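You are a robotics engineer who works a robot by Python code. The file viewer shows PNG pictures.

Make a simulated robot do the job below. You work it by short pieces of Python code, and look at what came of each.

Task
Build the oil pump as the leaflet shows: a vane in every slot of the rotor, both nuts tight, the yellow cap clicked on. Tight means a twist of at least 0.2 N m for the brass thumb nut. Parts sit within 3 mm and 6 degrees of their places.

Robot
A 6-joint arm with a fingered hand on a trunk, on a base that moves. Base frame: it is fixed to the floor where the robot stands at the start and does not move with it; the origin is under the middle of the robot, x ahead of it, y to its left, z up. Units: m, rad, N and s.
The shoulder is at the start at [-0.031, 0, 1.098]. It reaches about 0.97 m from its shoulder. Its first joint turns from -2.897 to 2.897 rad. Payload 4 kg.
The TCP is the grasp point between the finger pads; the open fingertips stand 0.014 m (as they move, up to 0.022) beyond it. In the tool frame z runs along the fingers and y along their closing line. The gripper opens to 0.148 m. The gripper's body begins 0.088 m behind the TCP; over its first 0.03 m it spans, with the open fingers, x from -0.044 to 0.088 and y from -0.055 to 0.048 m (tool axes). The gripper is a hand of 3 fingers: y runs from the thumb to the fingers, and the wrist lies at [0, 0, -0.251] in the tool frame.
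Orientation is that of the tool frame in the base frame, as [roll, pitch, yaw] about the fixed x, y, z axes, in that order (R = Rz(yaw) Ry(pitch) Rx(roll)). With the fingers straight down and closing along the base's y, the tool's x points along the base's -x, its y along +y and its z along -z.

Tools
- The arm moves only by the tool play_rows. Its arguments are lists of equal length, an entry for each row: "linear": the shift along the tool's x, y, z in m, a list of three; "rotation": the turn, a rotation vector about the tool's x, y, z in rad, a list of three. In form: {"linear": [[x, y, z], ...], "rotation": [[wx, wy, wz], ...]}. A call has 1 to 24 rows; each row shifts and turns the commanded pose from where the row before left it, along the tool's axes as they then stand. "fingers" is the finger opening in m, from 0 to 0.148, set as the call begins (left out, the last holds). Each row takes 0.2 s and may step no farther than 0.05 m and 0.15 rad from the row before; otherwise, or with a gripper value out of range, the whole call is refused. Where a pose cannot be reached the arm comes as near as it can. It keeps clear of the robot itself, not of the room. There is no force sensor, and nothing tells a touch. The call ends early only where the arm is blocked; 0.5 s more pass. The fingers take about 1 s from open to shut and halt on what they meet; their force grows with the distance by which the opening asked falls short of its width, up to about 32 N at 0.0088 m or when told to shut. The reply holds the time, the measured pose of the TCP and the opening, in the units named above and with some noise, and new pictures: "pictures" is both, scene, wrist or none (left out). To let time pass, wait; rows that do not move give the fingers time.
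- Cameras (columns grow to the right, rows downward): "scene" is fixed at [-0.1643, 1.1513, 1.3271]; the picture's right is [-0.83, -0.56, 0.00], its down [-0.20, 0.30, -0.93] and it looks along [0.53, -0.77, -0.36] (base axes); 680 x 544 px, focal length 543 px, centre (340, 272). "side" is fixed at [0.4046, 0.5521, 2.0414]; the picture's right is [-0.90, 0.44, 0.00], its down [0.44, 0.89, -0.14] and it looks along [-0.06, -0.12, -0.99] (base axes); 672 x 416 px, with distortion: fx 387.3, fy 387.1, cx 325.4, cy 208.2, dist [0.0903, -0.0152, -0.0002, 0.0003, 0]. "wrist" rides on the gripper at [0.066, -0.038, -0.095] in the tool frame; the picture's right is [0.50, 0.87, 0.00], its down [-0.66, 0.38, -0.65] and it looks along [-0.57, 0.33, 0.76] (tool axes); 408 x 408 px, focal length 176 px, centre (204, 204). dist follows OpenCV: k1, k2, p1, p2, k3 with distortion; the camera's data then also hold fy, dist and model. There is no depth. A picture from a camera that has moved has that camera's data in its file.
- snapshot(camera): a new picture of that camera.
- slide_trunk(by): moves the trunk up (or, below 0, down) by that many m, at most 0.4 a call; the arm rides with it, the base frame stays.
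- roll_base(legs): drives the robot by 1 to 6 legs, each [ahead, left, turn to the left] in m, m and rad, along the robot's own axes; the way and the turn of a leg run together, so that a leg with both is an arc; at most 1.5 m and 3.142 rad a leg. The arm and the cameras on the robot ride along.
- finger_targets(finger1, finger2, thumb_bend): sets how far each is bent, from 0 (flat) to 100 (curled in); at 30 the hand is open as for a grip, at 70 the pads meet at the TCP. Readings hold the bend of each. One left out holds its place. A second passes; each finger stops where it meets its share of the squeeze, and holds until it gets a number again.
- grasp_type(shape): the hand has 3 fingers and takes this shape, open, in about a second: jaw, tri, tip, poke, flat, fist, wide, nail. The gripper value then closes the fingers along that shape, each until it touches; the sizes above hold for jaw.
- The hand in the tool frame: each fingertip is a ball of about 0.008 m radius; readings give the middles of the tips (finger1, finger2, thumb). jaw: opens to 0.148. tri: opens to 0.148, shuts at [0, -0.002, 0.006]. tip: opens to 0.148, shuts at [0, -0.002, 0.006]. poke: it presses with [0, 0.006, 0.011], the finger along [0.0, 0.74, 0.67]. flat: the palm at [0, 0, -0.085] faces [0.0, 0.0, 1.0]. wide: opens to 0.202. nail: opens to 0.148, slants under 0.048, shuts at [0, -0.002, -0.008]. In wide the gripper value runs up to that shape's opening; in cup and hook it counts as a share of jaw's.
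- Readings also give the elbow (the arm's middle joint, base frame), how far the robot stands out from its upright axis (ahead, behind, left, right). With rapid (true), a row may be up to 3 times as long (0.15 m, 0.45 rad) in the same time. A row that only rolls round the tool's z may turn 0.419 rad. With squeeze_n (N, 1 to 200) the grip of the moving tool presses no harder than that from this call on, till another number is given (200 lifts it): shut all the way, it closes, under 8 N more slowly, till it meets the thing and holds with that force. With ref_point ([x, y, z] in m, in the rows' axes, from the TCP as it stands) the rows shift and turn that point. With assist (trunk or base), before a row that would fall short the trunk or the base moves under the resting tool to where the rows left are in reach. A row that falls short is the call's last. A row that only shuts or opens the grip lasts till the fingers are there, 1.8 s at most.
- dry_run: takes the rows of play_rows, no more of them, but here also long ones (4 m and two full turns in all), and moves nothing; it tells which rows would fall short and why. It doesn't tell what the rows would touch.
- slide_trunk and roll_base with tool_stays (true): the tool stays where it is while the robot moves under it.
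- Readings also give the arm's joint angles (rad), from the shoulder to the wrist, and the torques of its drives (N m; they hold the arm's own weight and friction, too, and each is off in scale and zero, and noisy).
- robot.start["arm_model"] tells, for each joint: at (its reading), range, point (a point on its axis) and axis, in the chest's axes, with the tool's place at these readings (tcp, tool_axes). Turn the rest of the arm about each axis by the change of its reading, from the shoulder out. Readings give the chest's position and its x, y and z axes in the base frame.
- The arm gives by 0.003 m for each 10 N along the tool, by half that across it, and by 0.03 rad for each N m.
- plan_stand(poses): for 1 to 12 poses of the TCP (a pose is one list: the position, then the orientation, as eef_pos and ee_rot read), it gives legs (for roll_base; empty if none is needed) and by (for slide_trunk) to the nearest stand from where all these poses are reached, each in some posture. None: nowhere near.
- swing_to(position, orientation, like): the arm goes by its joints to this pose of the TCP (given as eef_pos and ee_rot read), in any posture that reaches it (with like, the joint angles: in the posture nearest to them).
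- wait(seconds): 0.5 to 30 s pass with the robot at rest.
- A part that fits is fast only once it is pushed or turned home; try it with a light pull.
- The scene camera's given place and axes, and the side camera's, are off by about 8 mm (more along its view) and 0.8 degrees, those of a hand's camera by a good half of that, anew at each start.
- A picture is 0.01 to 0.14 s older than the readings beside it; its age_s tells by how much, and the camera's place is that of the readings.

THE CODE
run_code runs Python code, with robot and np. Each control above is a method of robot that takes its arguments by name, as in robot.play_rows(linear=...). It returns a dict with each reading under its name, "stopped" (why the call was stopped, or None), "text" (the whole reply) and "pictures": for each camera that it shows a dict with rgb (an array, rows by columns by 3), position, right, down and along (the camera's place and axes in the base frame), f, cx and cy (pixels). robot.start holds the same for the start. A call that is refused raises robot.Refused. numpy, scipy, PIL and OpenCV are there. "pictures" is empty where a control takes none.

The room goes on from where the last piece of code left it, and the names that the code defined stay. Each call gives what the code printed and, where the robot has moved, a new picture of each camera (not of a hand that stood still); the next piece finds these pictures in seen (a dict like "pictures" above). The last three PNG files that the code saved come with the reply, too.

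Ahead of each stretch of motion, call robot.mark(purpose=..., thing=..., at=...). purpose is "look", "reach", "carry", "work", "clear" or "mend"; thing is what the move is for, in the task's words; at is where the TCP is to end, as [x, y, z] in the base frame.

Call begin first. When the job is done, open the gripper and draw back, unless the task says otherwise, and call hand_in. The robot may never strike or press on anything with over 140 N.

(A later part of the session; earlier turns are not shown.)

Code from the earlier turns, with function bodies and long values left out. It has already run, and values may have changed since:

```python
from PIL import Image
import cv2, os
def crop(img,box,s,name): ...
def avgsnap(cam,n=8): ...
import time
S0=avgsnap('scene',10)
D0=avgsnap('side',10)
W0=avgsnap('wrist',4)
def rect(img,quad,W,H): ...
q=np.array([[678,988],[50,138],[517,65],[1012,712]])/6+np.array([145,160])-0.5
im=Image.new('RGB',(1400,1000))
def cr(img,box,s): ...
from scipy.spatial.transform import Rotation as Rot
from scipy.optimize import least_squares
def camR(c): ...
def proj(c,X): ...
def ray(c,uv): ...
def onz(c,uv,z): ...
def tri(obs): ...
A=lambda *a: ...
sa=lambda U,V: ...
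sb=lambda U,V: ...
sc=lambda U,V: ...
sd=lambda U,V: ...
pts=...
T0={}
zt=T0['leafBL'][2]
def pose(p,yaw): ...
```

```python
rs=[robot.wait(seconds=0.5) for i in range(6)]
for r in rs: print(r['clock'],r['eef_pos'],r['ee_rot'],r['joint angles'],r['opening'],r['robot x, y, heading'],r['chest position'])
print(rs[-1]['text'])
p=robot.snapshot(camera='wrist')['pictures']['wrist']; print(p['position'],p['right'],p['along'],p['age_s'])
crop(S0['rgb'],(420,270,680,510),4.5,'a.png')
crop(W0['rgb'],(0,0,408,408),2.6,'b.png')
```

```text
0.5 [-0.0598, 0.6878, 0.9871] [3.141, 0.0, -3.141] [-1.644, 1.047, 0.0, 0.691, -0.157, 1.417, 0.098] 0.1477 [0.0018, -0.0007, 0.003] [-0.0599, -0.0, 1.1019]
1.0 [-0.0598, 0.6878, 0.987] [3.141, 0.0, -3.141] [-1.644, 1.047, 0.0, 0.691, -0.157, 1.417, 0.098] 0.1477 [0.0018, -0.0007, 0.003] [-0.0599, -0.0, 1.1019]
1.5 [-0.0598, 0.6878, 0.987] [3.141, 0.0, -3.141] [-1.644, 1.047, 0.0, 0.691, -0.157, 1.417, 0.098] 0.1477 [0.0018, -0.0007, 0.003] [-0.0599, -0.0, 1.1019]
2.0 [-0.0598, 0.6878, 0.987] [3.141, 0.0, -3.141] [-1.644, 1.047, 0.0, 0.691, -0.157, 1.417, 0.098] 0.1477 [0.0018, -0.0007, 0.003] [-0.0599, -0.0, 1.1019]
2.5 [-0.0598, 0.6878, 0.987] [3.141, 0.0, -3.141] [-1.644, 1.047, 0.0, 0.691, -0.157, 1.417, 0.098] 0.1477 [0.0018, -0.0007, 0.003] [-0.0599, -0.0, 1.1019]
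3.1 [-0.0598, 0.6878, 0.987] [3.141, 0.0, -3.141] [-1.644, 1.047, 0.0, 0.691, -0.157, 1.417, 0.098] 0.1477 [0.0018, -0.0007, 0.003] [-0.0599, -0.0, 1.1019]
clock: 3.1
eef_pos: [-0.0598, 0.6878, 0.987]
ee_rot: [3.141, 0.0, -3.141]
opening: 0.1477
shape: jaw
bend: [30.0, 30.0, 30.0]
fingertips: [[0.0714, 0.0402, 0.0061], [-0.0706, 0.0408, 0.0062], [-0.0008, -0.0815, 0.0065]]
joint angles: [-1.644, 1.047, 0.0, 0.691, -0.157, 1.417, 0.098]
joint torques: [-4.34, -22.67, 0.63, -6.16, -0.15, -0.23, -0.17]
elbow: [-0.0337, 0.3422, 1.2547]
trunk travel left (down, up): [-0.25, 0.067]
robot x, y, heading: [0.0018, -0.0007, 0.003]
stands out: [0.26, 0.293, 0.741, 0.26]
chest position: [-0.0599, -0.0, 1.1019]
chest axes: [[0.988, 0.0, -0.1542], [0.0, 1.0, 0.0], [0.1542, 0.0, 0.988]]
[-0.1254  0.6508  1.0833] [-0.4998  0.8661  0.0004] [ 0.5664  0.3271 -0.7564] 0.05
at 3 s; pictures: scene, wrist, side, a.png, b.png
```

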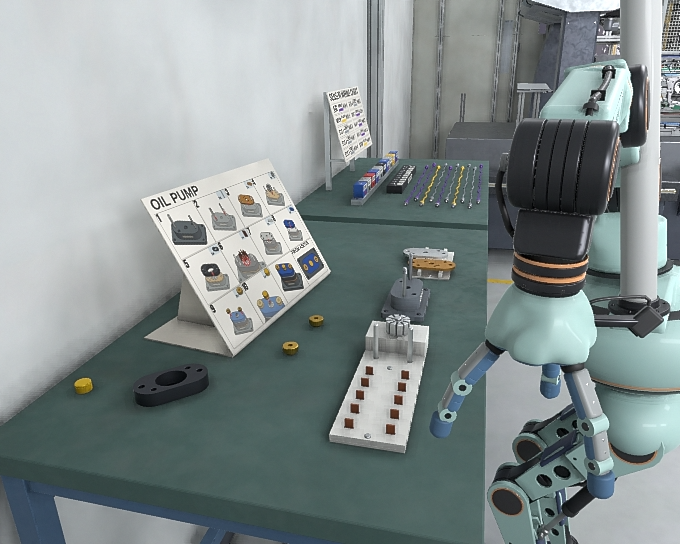

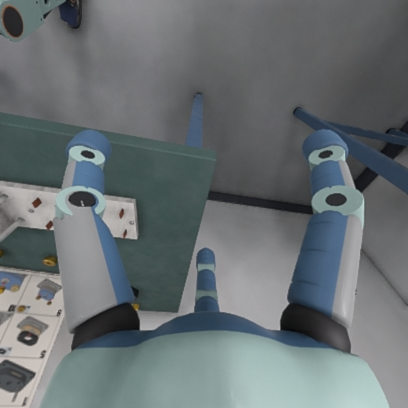

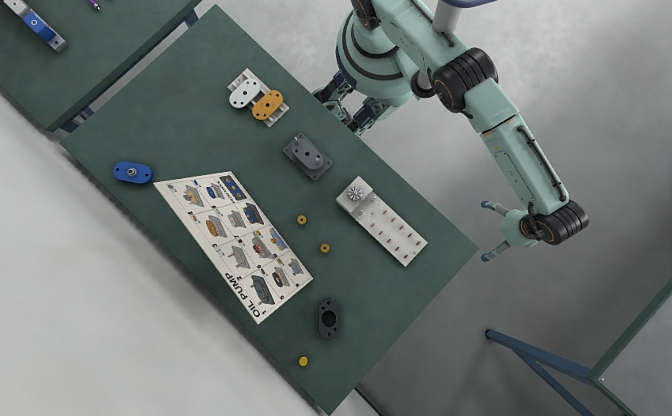

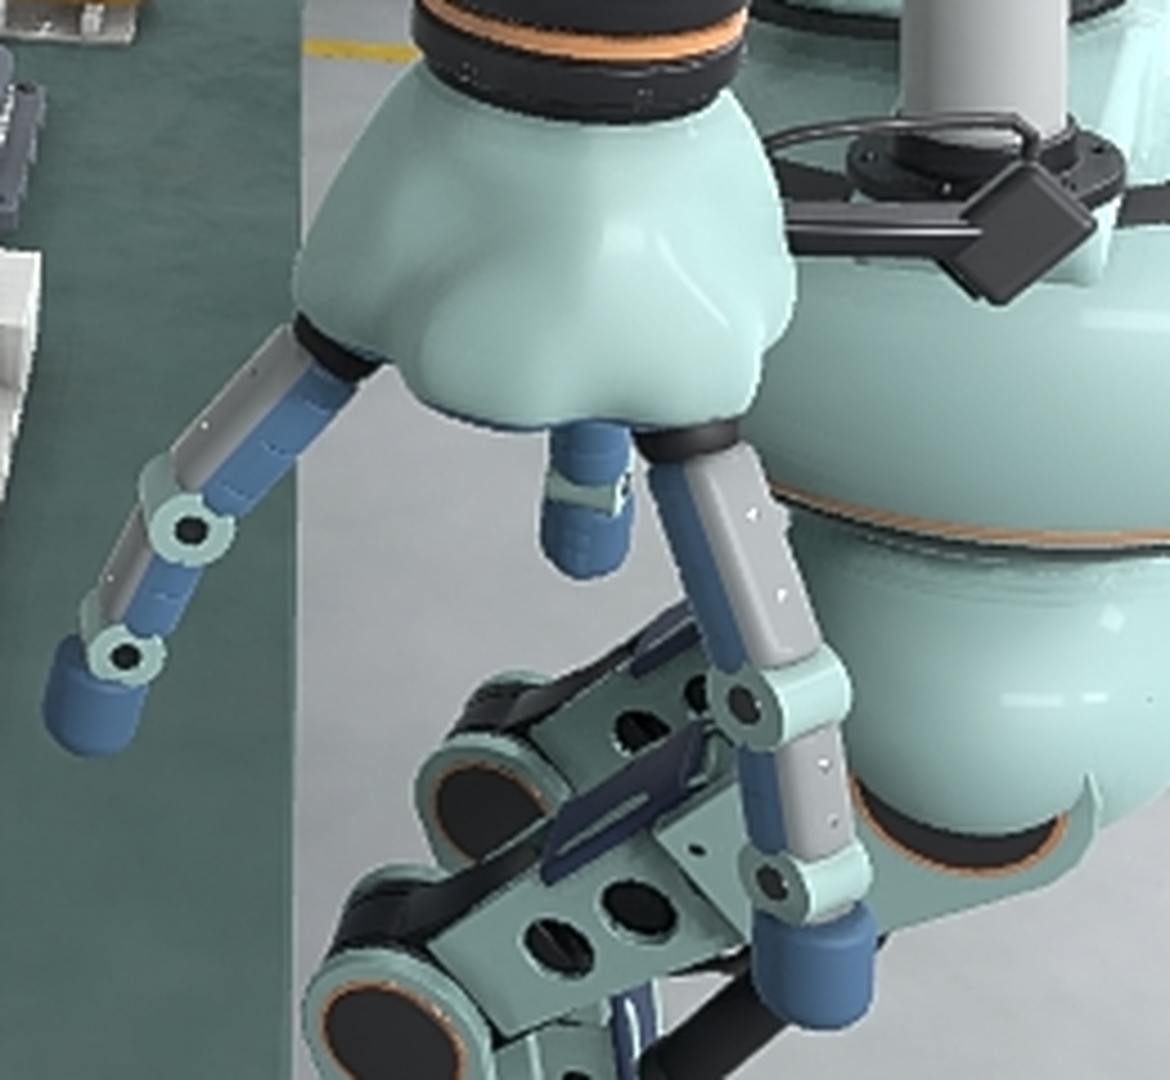

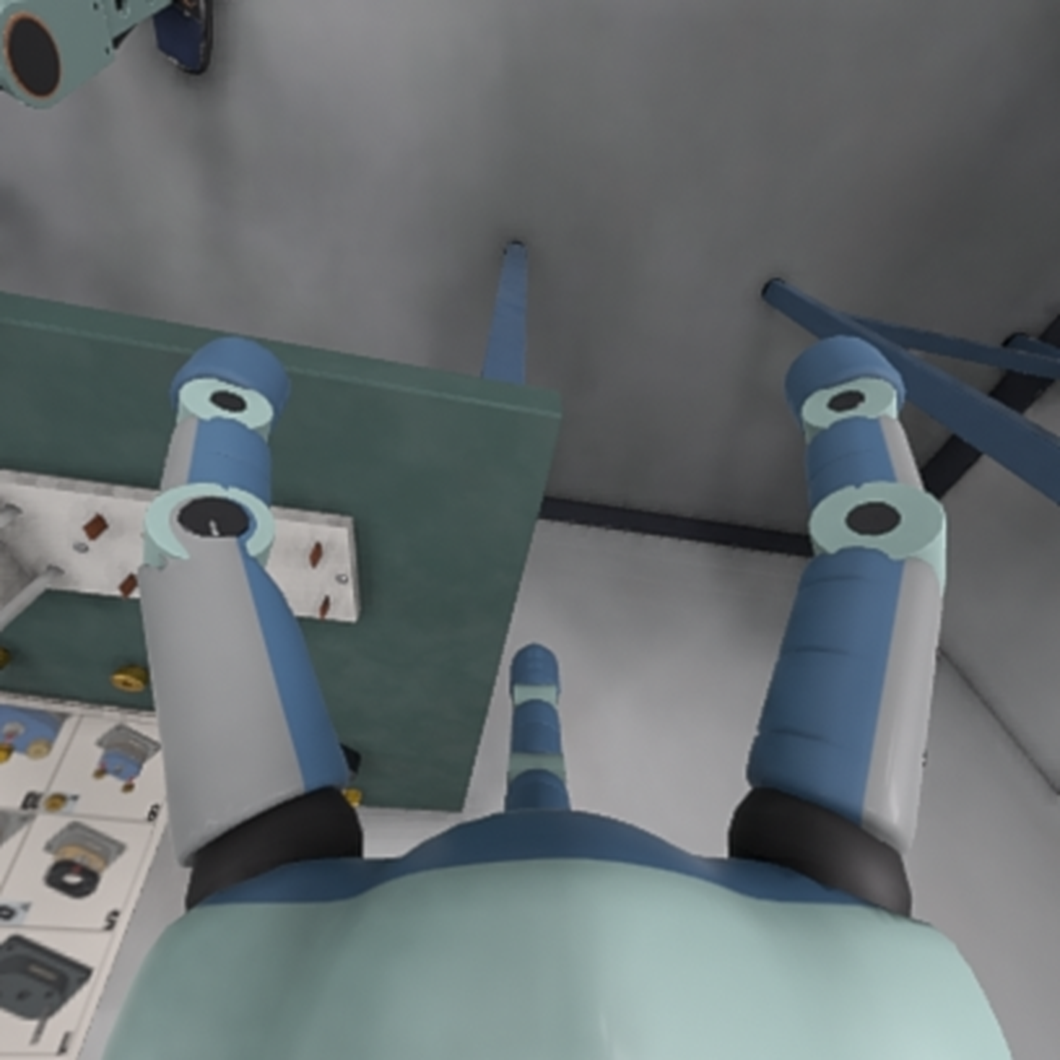

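```python
import pickle
from scipy.interpolate import CubicSpline
from scipy.spatial.transform import Slerp
deg=np.pi/180
def Rdown(psi): return Rot.from_euler('xyz',[np.pi,0,psi]).as_matrix()
def Rof(r): return Rot.from_euler('xyz',r['ee_rot']).as_matrix()
class St: pass
G=St(); G.r=rs[-1]; G.p=np.array(G.r['eef_pos']); G.R=Rof(G.r); G.psi=np.pi; G.views=[]; G.log=[]
R0=Rof(G.r)
print('cam in tool',R0.T@(p['position']-G.p),R0.T@camR(p))
def yawof(R): return np.arctan2(R[1,0],R[0,0])
def status(r=None,pr=True):
    r=r or G.r
    pm=np.array(r['eef_pos']); Rm=Rof(r)
    e=(pm-G.p)*1000; er=Rot.from_matrix(Rm@G.R.T).as_rotvec()/deg
    s=f"t={r['clock']} pos={pm} yaw={yawof(Rm)/deg:.2f} meas-cmd(mm)={e.round(2)} rot(deg)={er.round(2)} open={r['opening']} j={r['joint angles']} stop={r['stopped']}"
    if pr: print(s)
    return e
def send(poses,fingers=None,pr=True,**kw):
    """poses: list of (p,R) commanded; sends them as rows"""
    first=True
    for k in range(0,len(poses),24):
        lin=[];rot=[];p,R=G.p,G.R
        for p2,R2 in poses[k:k+24]:
            lin.append((R.T@(p2-p)).tolist()); rot.append(Rot.from_matrix(R.T@R2).as_rotvec().tolist()); p,R=p2,R2
        a=dict(kw)
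        if fingers is not None and first: a['fingers']=float(fingers)
        r=robot.play_rows(linear=lin,rotation=rot,**a); first=False
        G.p,G.R,G.r=np.array(p),R,r
        G.log.append((G.p.copy(),G.R.copy(),{k:v for k,v in r.items() if k!='pictures'}))
        if r['stopped']:
            print('STOPPED',r['text']); break
    if pr: status()
    return r
def mkpath(wps,v=0.2,w=0.6,blend=0.03,nmin=1,ease=True):
    """wps: list of (pos, R or yaw[rad, unwrapped] or None). Rounded polyline, eased."""
    Ps=[G.p]+[np.array(w_[0],float) for w_ in wps]
    Rs=[G.R]
    for w_ in wps:
        o=w_[1]
        Rs.append(Rs[-1] if o is None else (Rdown(o) if np.isscalar(o) else o))
    seg=[];T=[0]
    for i in range(len(wps)):
        rv=Rot.from_matrix(Rs[i+1]@Rs[i].T).as_rotvec()
        vv=wps[i][2] if len(wps[i])>2 else v
        T.append(T[-1]+max(np.linalg.norm(Ps[i+1]-Ps[i])/vv,np.linalg.norm(rv)/w,1e-3)); seg.append(rv)
    T=np.array(T)
    def at(t):
        t=np.clip(t,0,T[-1]); i=min(np.searchsorted(T,t,side='right')-1,len(wps)-1); s=(t-T[i])/(T[i+1]-T[i])
        return Ps[i]+(Ps[i+1]-Ps[i])*s, Rot.from_rotvec(seg[i]*s).as_matrix()@Rs[i]
    h=0.15 if (ease and T[-1]>0.35) else 0.0
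    n=max(int(np.ceil((T[-1]+2*h)/0.2-1e-6)),nmin)
    out=[]
    for k in range(1,n+1):
        t=-h+(T[-1]+2*h)*k/n
        if h>0 and k<n:
            q=[at(t+d) for d in np.linspace(-h,h,7)]
            out.append((np.mean([a for a,b in q],0),Rot.from_matrix([b for a,b in q]).mean().as_matrix()))
        else: out.append(at(t if k<n else T[-1]))
    return out
def go(wps,fingers=None,v=0.2,w=0.6,nmin=1,pr=True,ease=True,**kw):
    return send(mkpath(wps,v,w,nmin=nmin,ease=ease),fingers,pr=pr,**kw)
def hold(fingers=None,n=1,pr=True,**kw):
    return send([(G.p,G.R)]*n,fingers,pr=pr,**kw)
def view(name,n=4,fixed=0):
    c=avgsnap('wrist',n); c['name']=name; c['r']={k:v for k,v in G.r.items() if k!='pictures'}
    if fixed: c['S']=avgsnap('scene',fixed); c['D']=avgsnap('side',fixed)
    G.views.append(c); V[name]=c
    return c
V={}
view('start',4,0); V['start']['S']=S0; V['start']['D']=D0
def mark(p,t,at): robot.mark(purpose=p,thing=t,at=[float(x) for x in at])
mark('reach','first dowel pin',(0.1866,0.4451,0.92))
go([((0.10,0.535,0.98),165*deg)],fingers=0.04)
c=view('tray1',4,4); print(G.r['fingertips'])
crop(c['rgb'],(0,0,408,408),2.6,'a.png')
```

```text
cam in tool [ 0.0656 -0.0369 -0.0963] [[ 0.4992 -0.6555 -0.5666]
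 [ 0.8665  0.3778  0.3264]
 [ 0.0001 -0.6538  0.7566]]
t=4.3 pos=[0.0111 0.6218 0.9839] yaw=173.21 meas-cmd(mm)=[-88.9  86.8   3.9] rot(deg)=[-0.02 -0.29  8.21] open=0.0896 j=[-1.539, 0.77, 0.0, 1.206, -0.173, 1.168, 0.155] stop=None
[[0.0408, 0.0232, 0.0052], [-0.0418, 0.023, 0.0059], [0.0003, -0.0552, 0.0058]]
at 5 s; pictures: scene, wrist, side, a.png
```

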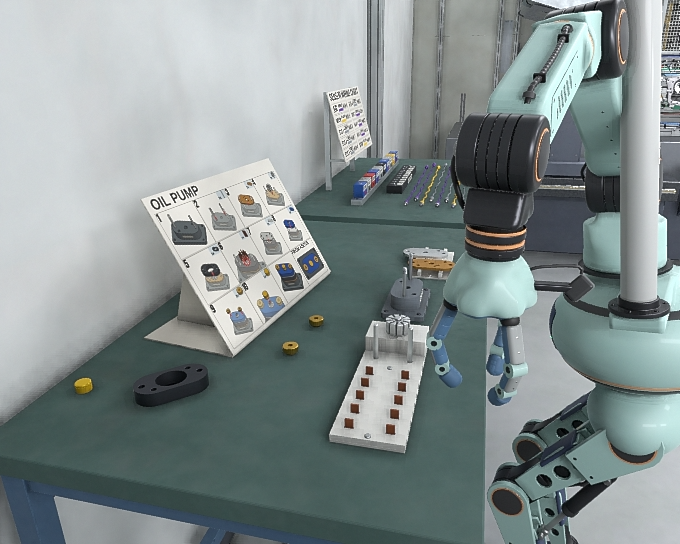

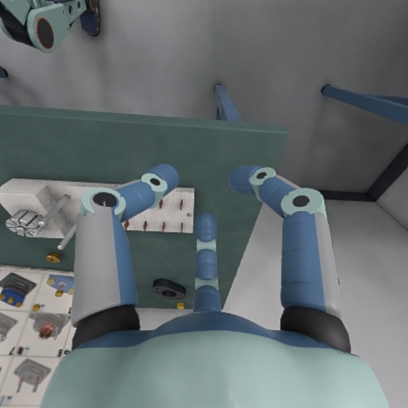

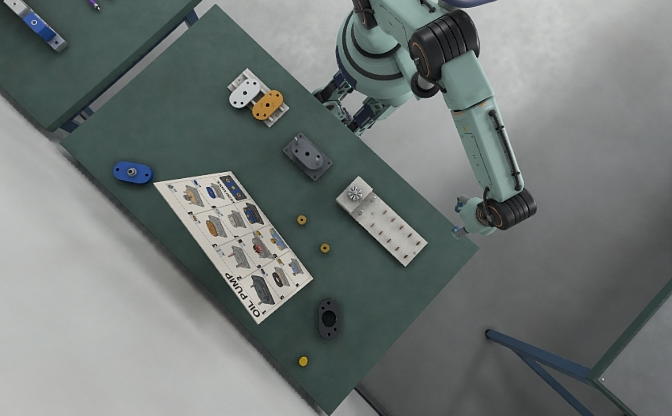

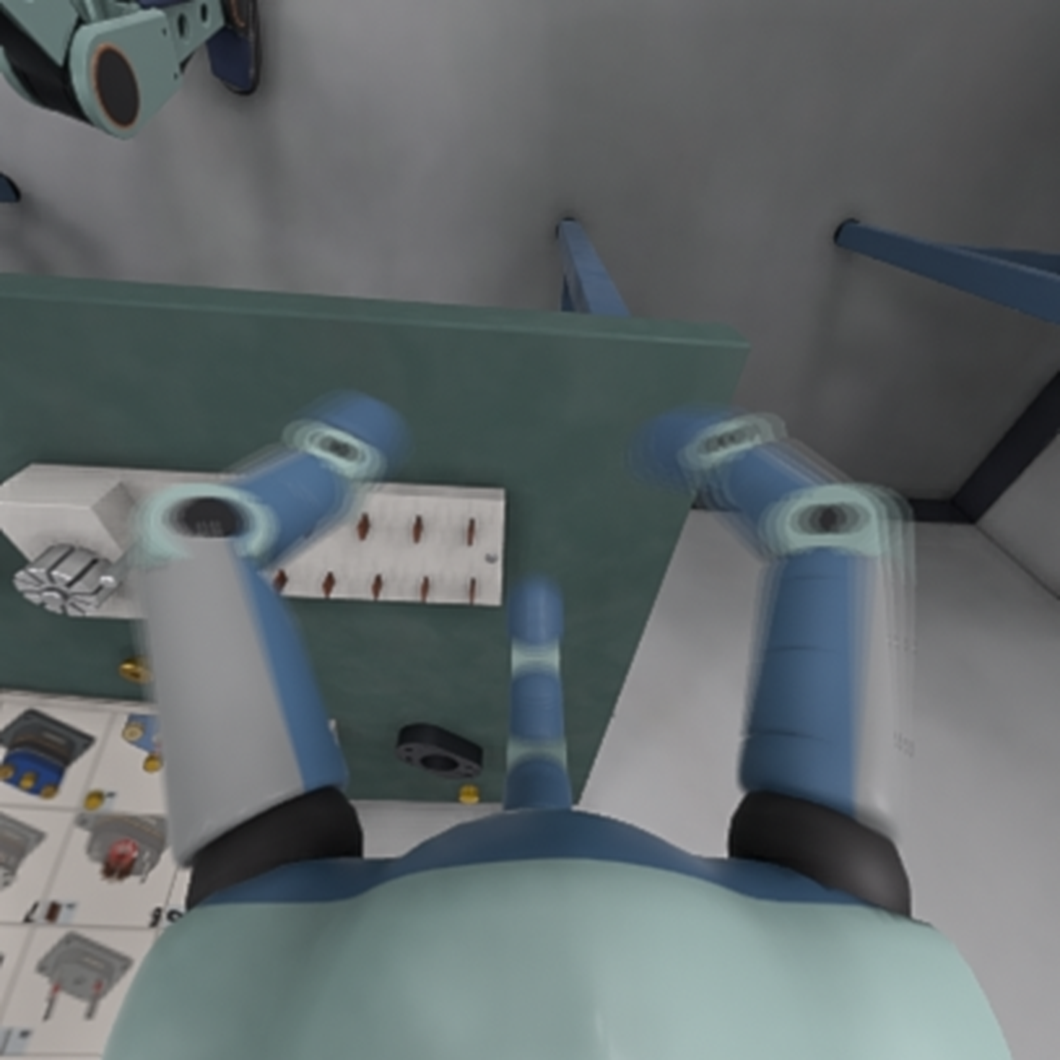

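```python
print(G.r['text']); print({k:v for k,v in G.r.items() if k not in('text','pictures')})
print(seen['wrist']['position'])
```

```text
clock: 4.3
eef_pos: [0.0111, 0.6218, 0.9839]
ee_rot: [3.141, 0.005, 3.023]
opening: 0.0896
shape: jaw
bend: [49.0, 49.0, 43.0]
fingertips: [[0.0408, 0.0232, 0.0052], [-0.0418, 0.023, 0.0059], [0.0003, -0.0552, 0.0058]]
joint angles: [-1.539, 0.77, 0.0, 1.206, -0.173, 1.168, 0.155]
joint torques: [-3.88, -19.71, 0.67, -6.13, -0.22, -0.2, -0.12]
elbow: [0.0143, 0.2876, 1.335]
out of reach, approached as far as the arm can: row 4 (row 4: the arm would meet the robot's body; short by 0.012 m and 0.017 rad)
joints allow a turn about the tool's z of: [2.793, -3.142]
trunk travel left (down, up): [-0.25, 0.067]
robot x, y, heading: [0.0018, -0.0007, 0.003]
stands out: [0.26, 0.293, 0.674, 0.26]
chest position: [-0.0602, 0.0004, 1.1018]
chest axes: [[0.9881, 0.0, -0.1539], [-0.0001, 1.0, -0.0004], [0.1539, 0.0004, 0.9881]]
{'stopped': None, 'clock': 4.3, 'eef_pos': [0.0111, 0.6218, 0.9839], 'ee_rot': [3.141, 0.005, 3.023], 'opening': 0.0896, 'shape': 'jaw', 'bend': [49.0, 49.0, 43.0], 'fingertips': [[0.0408, 0.0232, 0.0052], [-0.0418, 0.023, 0.0059], [0.0003, -0.0552, 0.0058]], 'joint angles': [-1.539, 0.77, 0.0, 1.206, -0.173, 1.168, 0.155], 'joint torques': [-3.88, -19.71, 0.67, -6.13, -0.22, -0.2, -0.12], 'elbow': [0.0143, 0.2876, 1.335], 'out of reach, approached as far as the arm can': "row 4 (row 4: the arm would meet the robot's body; short by 0.012 m and 0.017 rad)", "joints allow a turn about the tool's z of": [2.793, -3.142], 'trunk travel left (down, up)': [-0.25, 0.067], 'robot x, y, heading': [0.0018, -0.0007, 0.003], 'stands out': [0.26, 0.293, 0.674, 0.26], 'chest position': [-0.0602, 0.0004, 1.1018], 'chest axes': [[0.9881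, 0.0, -0.1539], [-0.0001, 1.0, -0.0004], [0.1539, 0.0004, 0.9881]]}
[-0.0599  0.5899  1.0799]
at 5 s; pictures: none, as the robot has not moved
```

```python
def resync():
    G.p=np.array(G.r['eef_pos']); G.R=Rof(G.r)
def rows_of(poses,p=None,R=None):
    p=G.p if p is None else p; R=G.R if R is None else R
    lin=[];rot=[]
    for p2,R2 in poses:
        lin.append((R.T@(p2-p)).tolist()); rot.append(Rot.from_matrix(R.T@R2).as_rotvec().tolist()); p,R=p2,R2
    return lin,rot
def dry(poses):
    if len(poses)>24: poses=[poses[i] for i in np.linspace(0,len(poses)-1,24).round().astype(int)]
    lin,rot=rows_of(poses); return robot.dry_run(linear=lin,rotation=rot)
resync()
for wp in [[((0.10,0.535,0.98),165*deg)],[((0.12,0.62,0.98),168*deg),((0.15,0.53,0.98),160*deg)],[((0.12,0.62,0.98),168*deg),((0.15,0.53,0.98),160*deg),((0.1866,0.4451,0.97),150*deg),((0.1866,0.4451,0.92),150*deg),((0.1866,0.4451,1.03),150*deg),((0.2775,0.2542,1.03),150*deg),((0.2775,0.2542,0.93),150*deg)]]:
    r=dry(mkpath(wp)); print(r['text']); print({k:v for k,v in r.items() if k not in('text','pictures')})
```

```text
would fall short: row 1, 2, 3, 4, 5 (row 1: the arm would meet the robot's body; short by 0.012 m and 0.017 rad; another posture of the arm reaches the last pose; with assist the robot looks for a place from which the rows are in reach)
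fingertips at the last pose, as now bent (base frame): [[0.081, 0.553, 0.975], [0.127, 0.541, 0.974], [0.092, 0.501, 0.974]]
{'stopped': None, 'would fall short': "row 1, 2, 3, 4, 5 (row 1: the arm would meet the robot's body; short by 0.012 m and 0.017 rad; another posture of the arm reaches the last pose; with assist the robot looks for a place from which the rows are in reach)", 'fingertips at the last pose, as now bent (base frame)': [[0.081, 0.553, 0.975], [0.127, 0.541, 0.974], [0.092, 0.501, 0.974]]}
every row is in reach
fingertips at the last pose, as now bent (base frame): [[0.133, 0.55, 0.974], [0.178, 0.533, 0.974], [0.139, 0.497, 0.974]]
{'stopped': None, 'every row is in reach': '', 'fingertips at the last pose, as now bent (base frame)': [[0.133, 0.55, 0.974], [0.178, 0.533, 0.974], [0.139, 0.497, 0.974]]}
would fall short: row 14, 15, 16, 17 (row 14: the arm would meet the robot's body; short by 0.037 m and 0.0 rad; another posture of the arm reaches the last pose; with assist the robot looks for a place from which the rows are in reach)
fingertips at the last pose, as now bent (base frame): [[0.264, 0.276, 0.924], [0.306, 0.252, 0.923], [0.262, 0.224, 0.924]]
{'stopped': None, 'would fall short': "row 14, 15, 16, 17 (row 14: the arm would meet the robot's body; short by 0.037 m and 0.0 rad; another posture of the arm reaches the last pose; with assist the robot looks for a place from which the rows are in reach)", 'fingertips at the last pose, as now bent (base frame)': [[0.264, 0.276, 0.924], [0.306, 0.252, 0.923], [0.262, 0.224, 0.924]]}
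at 5 s; pictures: scene, wrist, side
```

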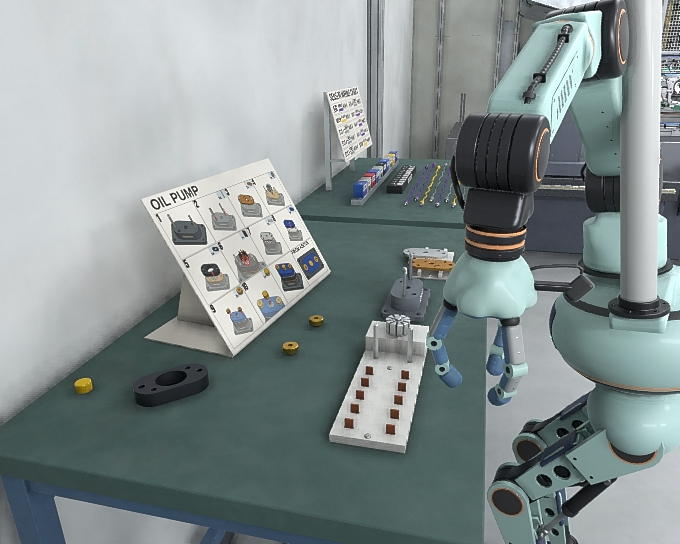

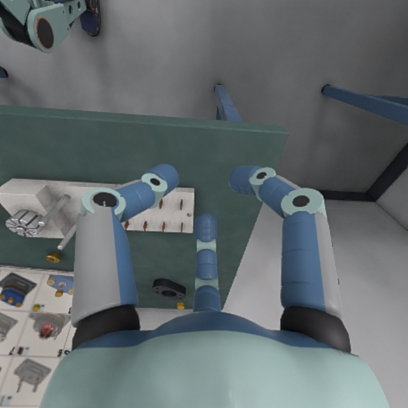

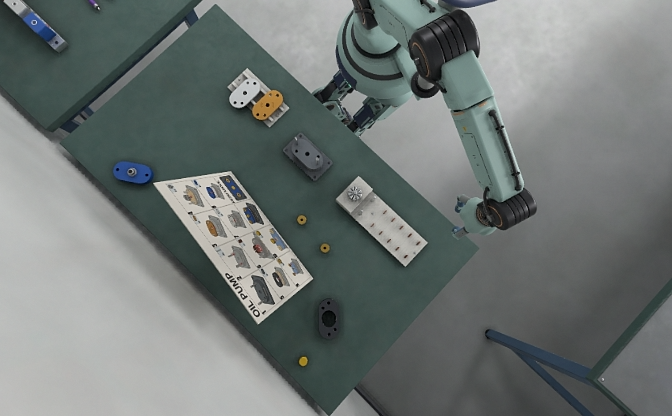

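```python
AM=robot.start['arm_model']
def fk(q,r=None):
    r=r or G.r
    R=np.eye(3);t=np.zeros(3);pts=[]
    for i in range(7):
        a=np.array(AM['axis'][i]);pt=np.array(AM['point'][i]); pts.append(R@pt+t)
        if np.linalg.norm(a)<0.5: continue
        Ri=Rot.from_rotvec(a/np.linalg.norm(a)*(q[i]-AM['at'][i])).as_matrix()
        t=t+R@(pt-Ri@pt); R=R@Ri
    C=np.array(r['chest axes']).T;c=np.array(r['chest position'])
    return C@(R@np.array(AM['tcp'])+t)+c, C@R@np.array(AM['tool_axes']).T, [C@x+c for x in pts]
print(fk(G.r['joint angles'])[:2])
idx=[0,1,3,4,5,6]
def ik(p,R,q0=None,r=None):
    q0=np.array(q0 if q0 is not None else G.r['joint angles'])
    def f(x):
        q=np.zeros(7);q[idx]=x;a,b,_=fk(q,r)
        return np.r_[a-p,0.3*Rot.from_matrix(b@R.T).as_rotvec()]
    s=least_squares(f,q0[idx]);q=np.zeros(7);q[idx]=s.x;return q,np.linalg.norm(s.fun)
t=time.time()
def reach(p,psi,via=((0.25,0.55,0.98),)):
    ps=[(np.array(v),Rdown(160*deg)) for v in ((0.12,0.62,0.98),)+tuple(via)]+[(np.array(p,float),Rdown(psi))]
    return dry(ps)
for z in (0.93,0.98,1.03):
    print('z',z)
    for y in (0.55,0.45,0.35,0.25,0.15,0.05):
        s=''
        for x in (0.15,0.2,0.25,0.3,0.35,0.4):
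            r=reach((x,y,z),140*deg,via=((0.25,0.55,0.98),(0.45,y,z)))
            s+=' ok ' if 'every row is in reach' in r else ' XX '
        print(y,s)
print(time.time()-t)
for p_ in [(0.2775,0.2542,1.03),(0.2775,0.2542,0.93),(0.17,0.49,0.88),(0.344,0.03,0.9)]:
    q,e=ik(np.array(p_),Rdown(150*deg));print(p_,q,e,fk(q)[2][3])
```

```text
(array([0.0117, 0.6201, 0.9825]), array([[-0.993 ,  0.1183,  0.0045],
       [ 0.1183,  0.993 , -0.0025],
       [-0.0047, -0.002 , -1.    ]]))
z 0.93
0.55  XX  XX  XX  XX  XX  XX 
0.45  ok  ok  ok  ok  ok  ok 
0.35  XX  ok  ok  ok  ok  ok 
0.25  ok  ok  ok  ok  ok  ok 
0.15  XX  ok  ok  ok  ok  ok 
0.05  XX  XX  ok  ok  ok  ok 
z 0.98
0.55  XX  XX  XX  XX  XX  XX 
0.45  ok  ok  ok  ok  ok  ok 
0.35  XX  XX  ok  ok  ok  ok 
0.25  ok  ok  ok  ok  ok  ok 
0.15  XX  ok  ok  ok  ok  ok 
0.05  XX  XX  ok  ok  ok  ok 
z 1.03
0.55  XX  XX  XX  XX  XX  XX 
0.45  XX  ok  ok  ok  ok  ok 
0.35  XX  XX  ok  ok  ok  ok 
0.25  ok  ok  ok  ok  ok  ok 
0.15  ok  ok  ok  ok  ok  ok 
0.05  XX  ok  ok  ok  ok  ok 
18.525636196136475
(0.2775, 0.2542, 1.03) [-0.743   0.0536  0.      2.0509 -0.1303  0.9267 -0.2317] 8.050345523819684e-15 [0.0689 0.0399 1.458 ]
(0.2775, 0.2542, 0.93) [-0.7162  0.2294  0.      2.1585 -0.1688  0.6433 -0.2015] 4.45119007900186e-12 [0.1153 0.0808 1.4347]
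(0.17, 0.49, 0.88) [-1.1952  0.635   0.      1.711  -0.2116  0.7493  0.2998] 1.3892618032140504e-08 [0.104  0.2357 1.3583]
(0.344, 0.03, 0.9) [-0.0815  0.218   0.      2.2519 -0.0246  0.5177 -0.9454] 2.3120372362083668e-10 [0.1408 0.0102 1.4321]
at 5 s; pictures: scene, wrist, side
```

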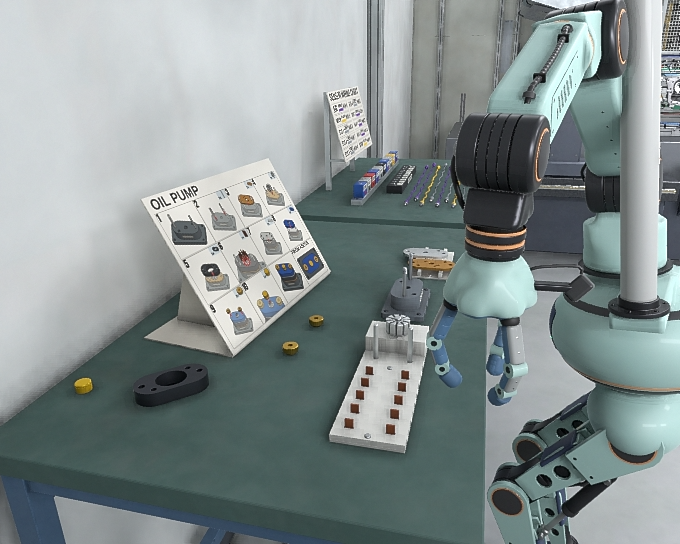

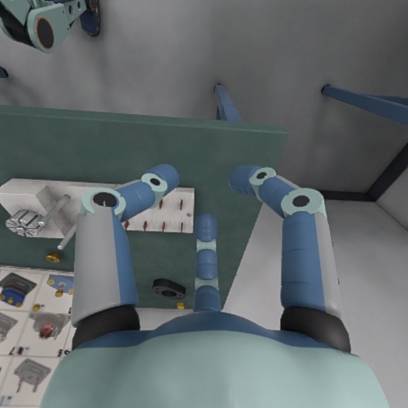

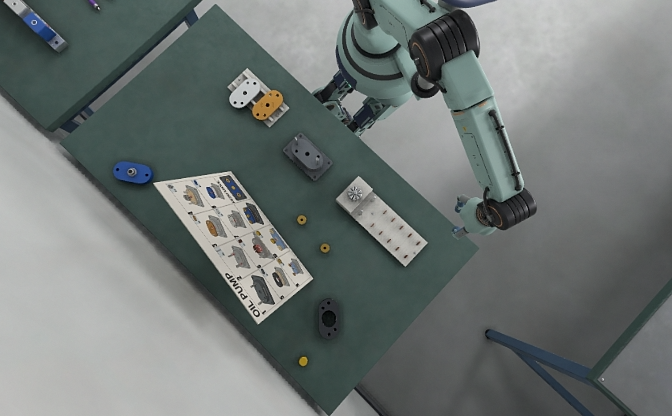

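```python
_send=send
def send(poses,fingers=None,pr=True,check=True,**kw):
    if check and len(poses)>2 and np.linalg.norm(poses[-1][0]-G.p)>0.03:
        r=dry(poses)
        if 'every row is in reach' not in r: raise RuntimeError(r['text'])
    r=_send(poses,fingers,pr,**kw)
    for k in r:
        if 'reach' in k or 'block' in k or 'short' in k: print('!!',k,r[k])
    return r
view('tray1',4,4)
go([((0.11,0.61,0.98),168*deg),((0.14,0.54,0.975),162*deg)],fingers=0.04)
c=view('tray2',4,4); print(G.r['fingertips'])
crop(c['rgb'],(0,0,408,408),2.6,'a.png')
```

```text
t=6.7 pos=[0.1408 0.538  0.9746] yaw=161.92 meas-cmd(mm)=[ 0.8 -2.  -0.4] rot(deg)=[ 0.12  0.44 -0.08] open=0.039 j=[-1.295, 0.59, 0.0, 1.497, -0.166, 1.018, 0.124] stop=None
[[0.0243, 0.0139, 0.0067], [-0.0237, 0.014, 0.0064], [0.0, -0.0279, 0.0065]]
at 7 s; pictures: scene, wrist, side, a.png
```

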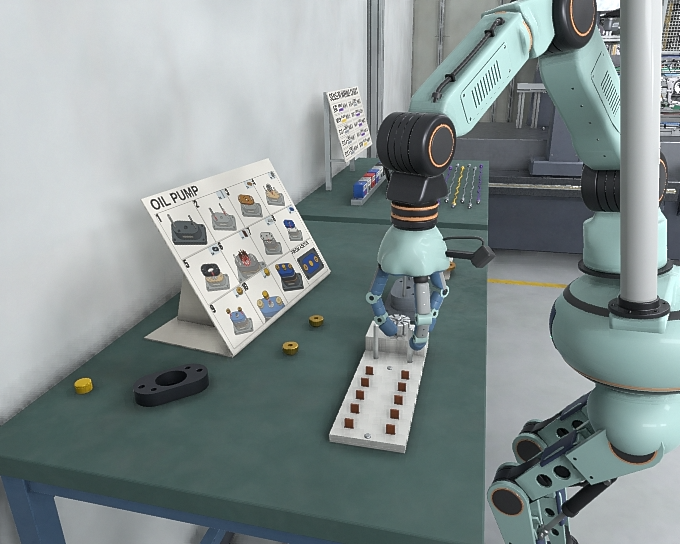

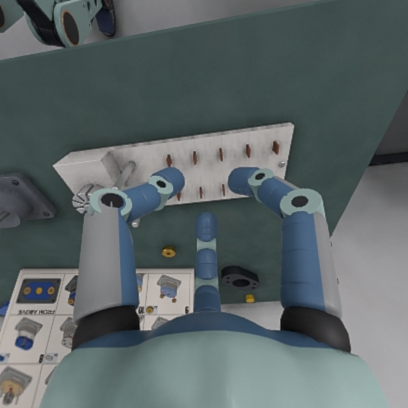

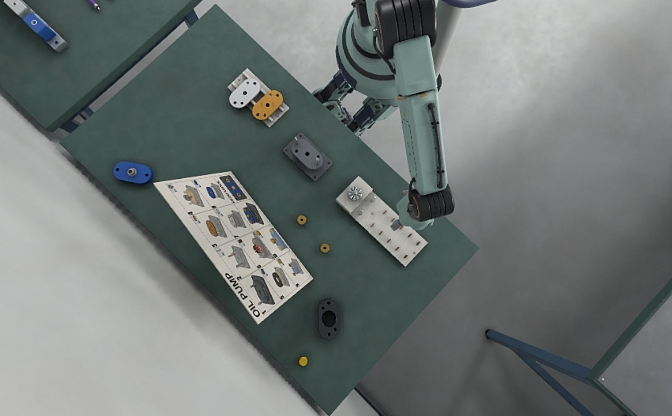

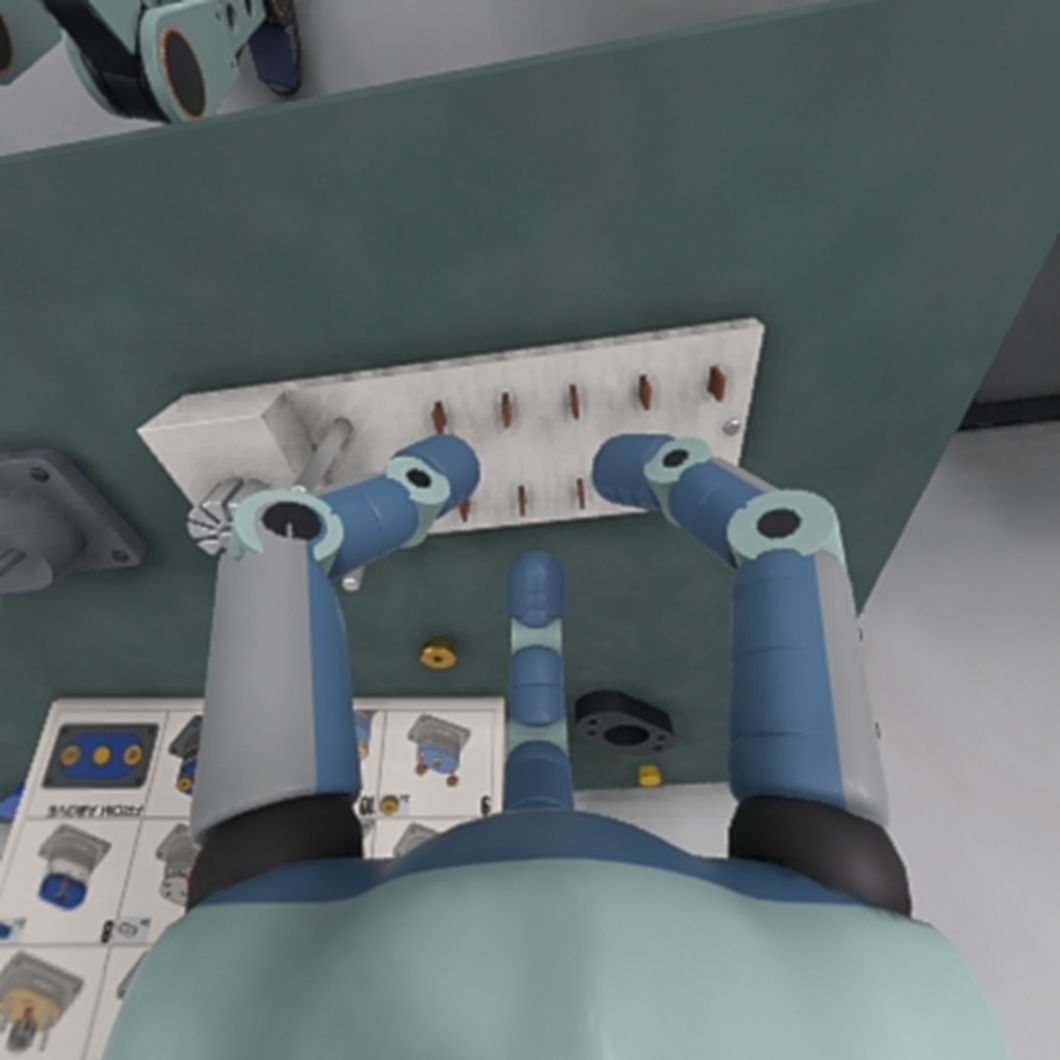

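```python
for n in ['start','tray1','tray2']:
    c=V[n]; r=c['r']; R=Rof(r); print(n,R.T@(c['position']-r['eef_pos'])); print(R.T@camR(c))
def zoom(c,box,s,name=None,pts=None,grid=True,gain=None):
    img=c['f32'] if 'f32' in c else c['rgb'].astype(float)
    x0,y0,x1,y1=[int(b) for b in box]
    W,H=int((x1-x0)*s),int((y1-y0)*s)
    M=np.array([[1/s,0,x0+0.5/s-0.5],[0,1/s,y0+0.5/s-0.5]])
    o=cv2.warpAffine(img.astype(np.float32),M,(W,H),flags=cv2.INTER_CUBIC|cv2.WARP_INVERSE_MAP)
    if gain: o=(o-gain[0])*255/(gain[1]-gain[0])
    o=np.ascontiguousarray(np.clip(o,0,255).astype(np.uint8))
    if grid:
        st=10 if s>=5 else 20
        for x in range((x0//st+1)*st,x1,st):
            X=int((x-x0)*s);cv2.line(o,(X,0),(X,8),(255,255,0),1);cv2.putText(o,str(x),(X-12,22),0,0.42,(255,255,0),1)
        for y in range((y0//st+1)*st,y1,st):
            Y=int((y-y0)*s);cv2.line(o,(0,Y),(8,Y),(255,255,0),1);cv2.putText(o,str(y),(10,Y+4),0,0.42,(255,255,0),1)
    if pts is not None:
        for grp,col in (pts if isinstance(pts,list) else [(pts,(255,0,0))]):
            for u,v in np.atleast_2d(grp):
                if np.isfinite(u) and abs(u)<5000 and abs(v)<5000: cv2.circle(o,(int(((u-x0)*s-0.5)*16),int(((v-y0)*s-0.5)*16)),20,col,-1,cv2.LINE_AA,4)
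    if name: Image.fromarray(o).save(name)
    return o
zoom(V['tray2'],(40,110,310,270),5,'a.png')
zoom(V['tray2']['S'],(355,220,505,370),7,'b.png')
zoom(V['tray1']['S'],(415,250,605,420),6,'c.png')
```

```text
start [ 0.0656 -0.0369 -0.0963]
[[ 0.4992 -0.6555 -0.5666]
 [ 0.8665  0.3778  0.3264]
 [ 0.0001 -0.6538  0.7566]]
tray1 [ 0.0662 -0.04   -0.0964]
[[ 0.5009 -0.6544 -0.5665]
 [ 0.8655  0.3801  0.3261]
 [ 0.0019 -0.6536  0.7568]]
tray2 [ 0.066  -0.0374 -0.0955]
[[ 0.5    -0.6534 -0.5685]
 [ 0.866   0.3781  0.3272]
 [ 0.0011 -0.6559  0.7548]]
at 7 s; pictures: a.png, b.png, c.png
```

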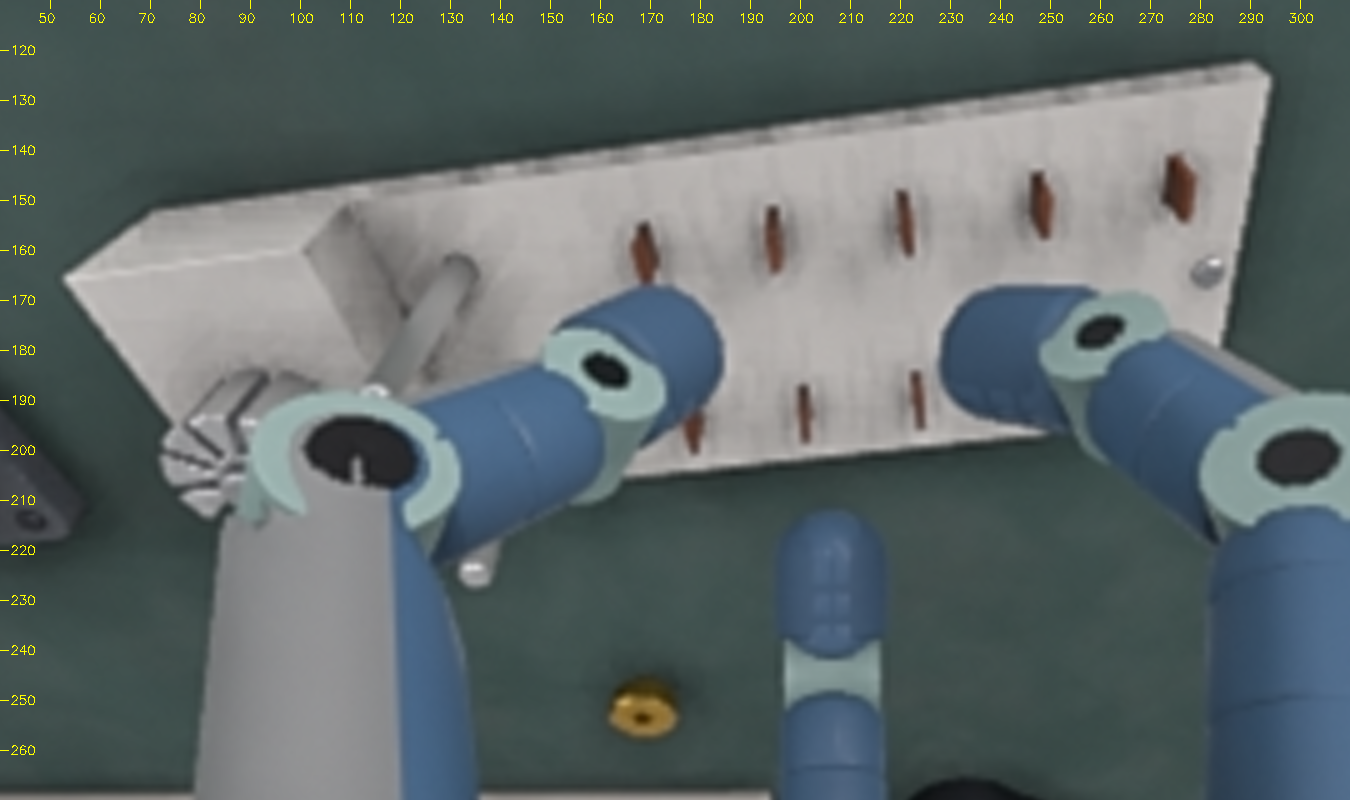

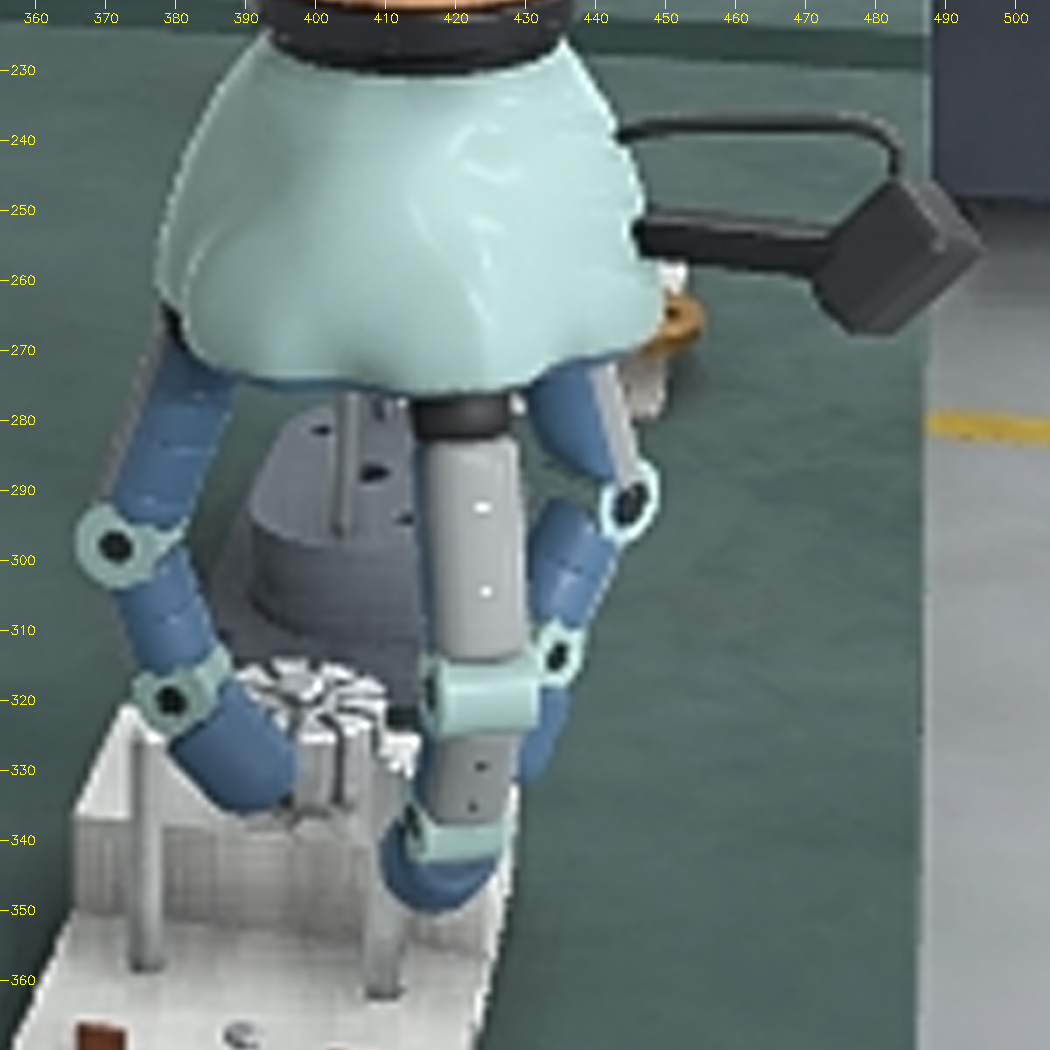

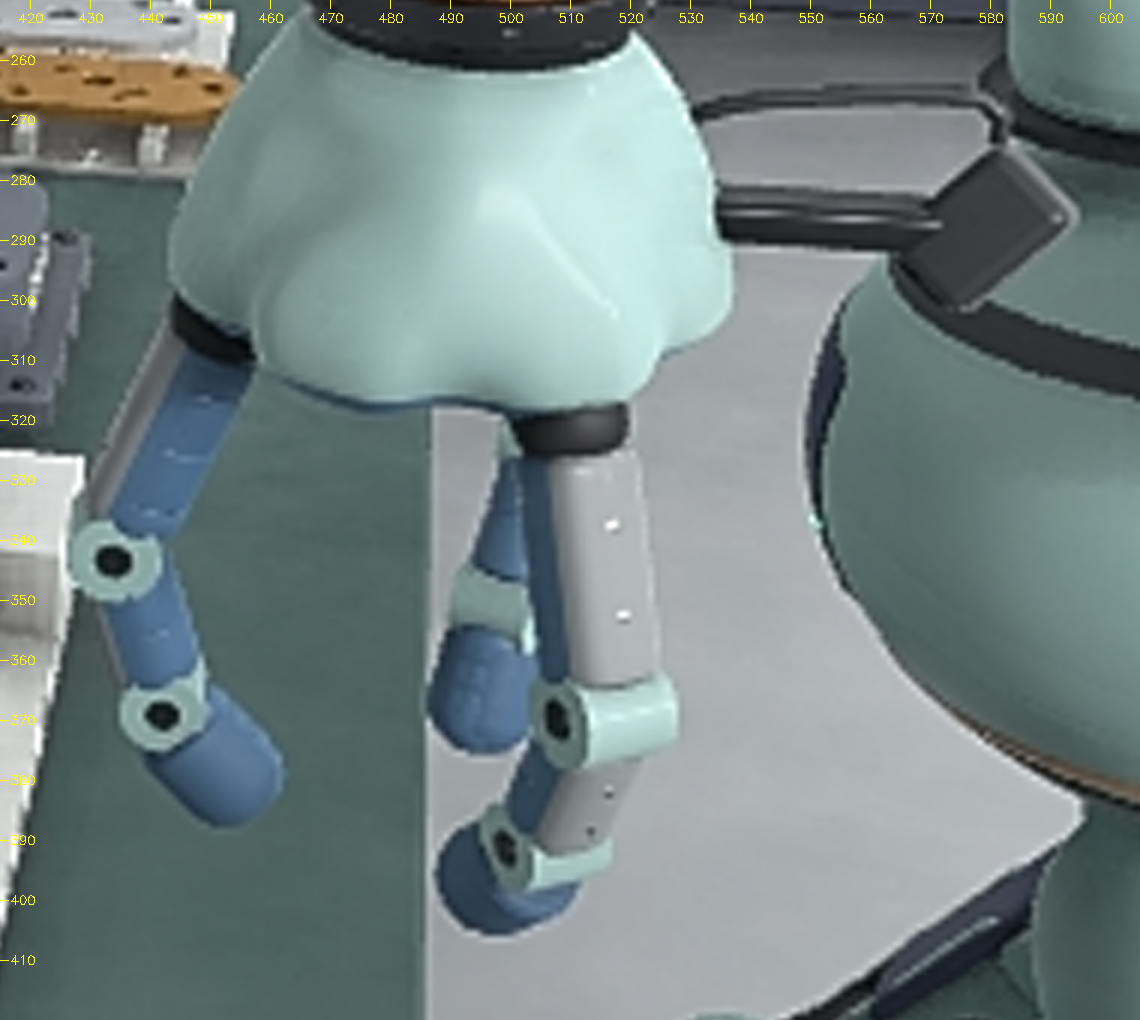

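```python
print(G.r['eef_pos'],G.r['ee_rot'],V['tray2']['position'])
r=robot.wait(seconds=0.5); G.r=r; status()
c=robot.snapshot(camera='wrist')['pictures']['wrist']
R=Rof(r); print(r['eef_pos'],r['ee_rot'],c['position'],R.T@(c['position']-r['eef_pos'])); print(R.T@camR(c))
print(repr(c['position'].tolist()), c['right'].tolist())
print(r['text'])
a,b,_=fk(r['joint angles']);print(a-r['eef_pos'])
```

```text
[0.1408, 0.538, 0.9746] [3.142, -0.008, 2.826] [0.0672 0.5227 1.0706]
t=7.2 pos=[0.1408 0.538  0.9746] yaw=162.03 meas-cmd(mm)=[ 0.8 -2.  -0.4] rot(deg)=[-0.02  0.43  0.03] open=0.039 j=[-1.295, 0.592, 0.0, 1.496, -0.166, 1.019, 0.124] stop=None
[0.1408, 0.538, 0.9746] [-3.139, -0.007, 2.828] [0.0672 0.5228 1.0707] [ 0.066  -0.0374 -0.0955]
[[ 0.4987 -0.654  -0.5688]
 [ 0.8668  0.3764  0.3272]
 [ 0.0001 -0.6562  0.7546]]
[0.0672, 0.5228, 1.0707] [-0.207, 0.9783, 0.0011]
clock: 7.2
eef_pos: [0.1408, 0.538, 0.9746]
ee_rot: [-3.139, -0.007, 2.828]
opening: 0.039
shape: jaw
bend: [60.0, 60.0, 60.0]
fingertips: [[0.0243, 0.0139, 0.0067], [-0.0237, 0.014, 0.0064], [0.0, -0.0279, 0.0065]]
joint angles: [-1.295, 0.592, 0.0, 1.496, -0.166, 1.019, 0.124]
joint torques: [-3.31, -17.23, 0.68, -5.83, -0.14, -0.19, -0.17]
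elbow: [0.0774, 0.2314, 1.3722]
trunk travel left (down, up): [-0.25, 0.067]
robot x, y, heading: [0.0018, -0.0007, 0.003]
stands out: [0.26, 0.293, 0.595, 0.26]
chest position: [-0.0599, -0.0, 1.1019]
chest axes: [[0.988, 0.0, -0.1541], [0.0, 1.0, 0.0], [0.1541, 0.0, 0.988]]
[ 0.0009  0.0007 -0.0017]
at 7 s; pictures: scene, wrist, side
```

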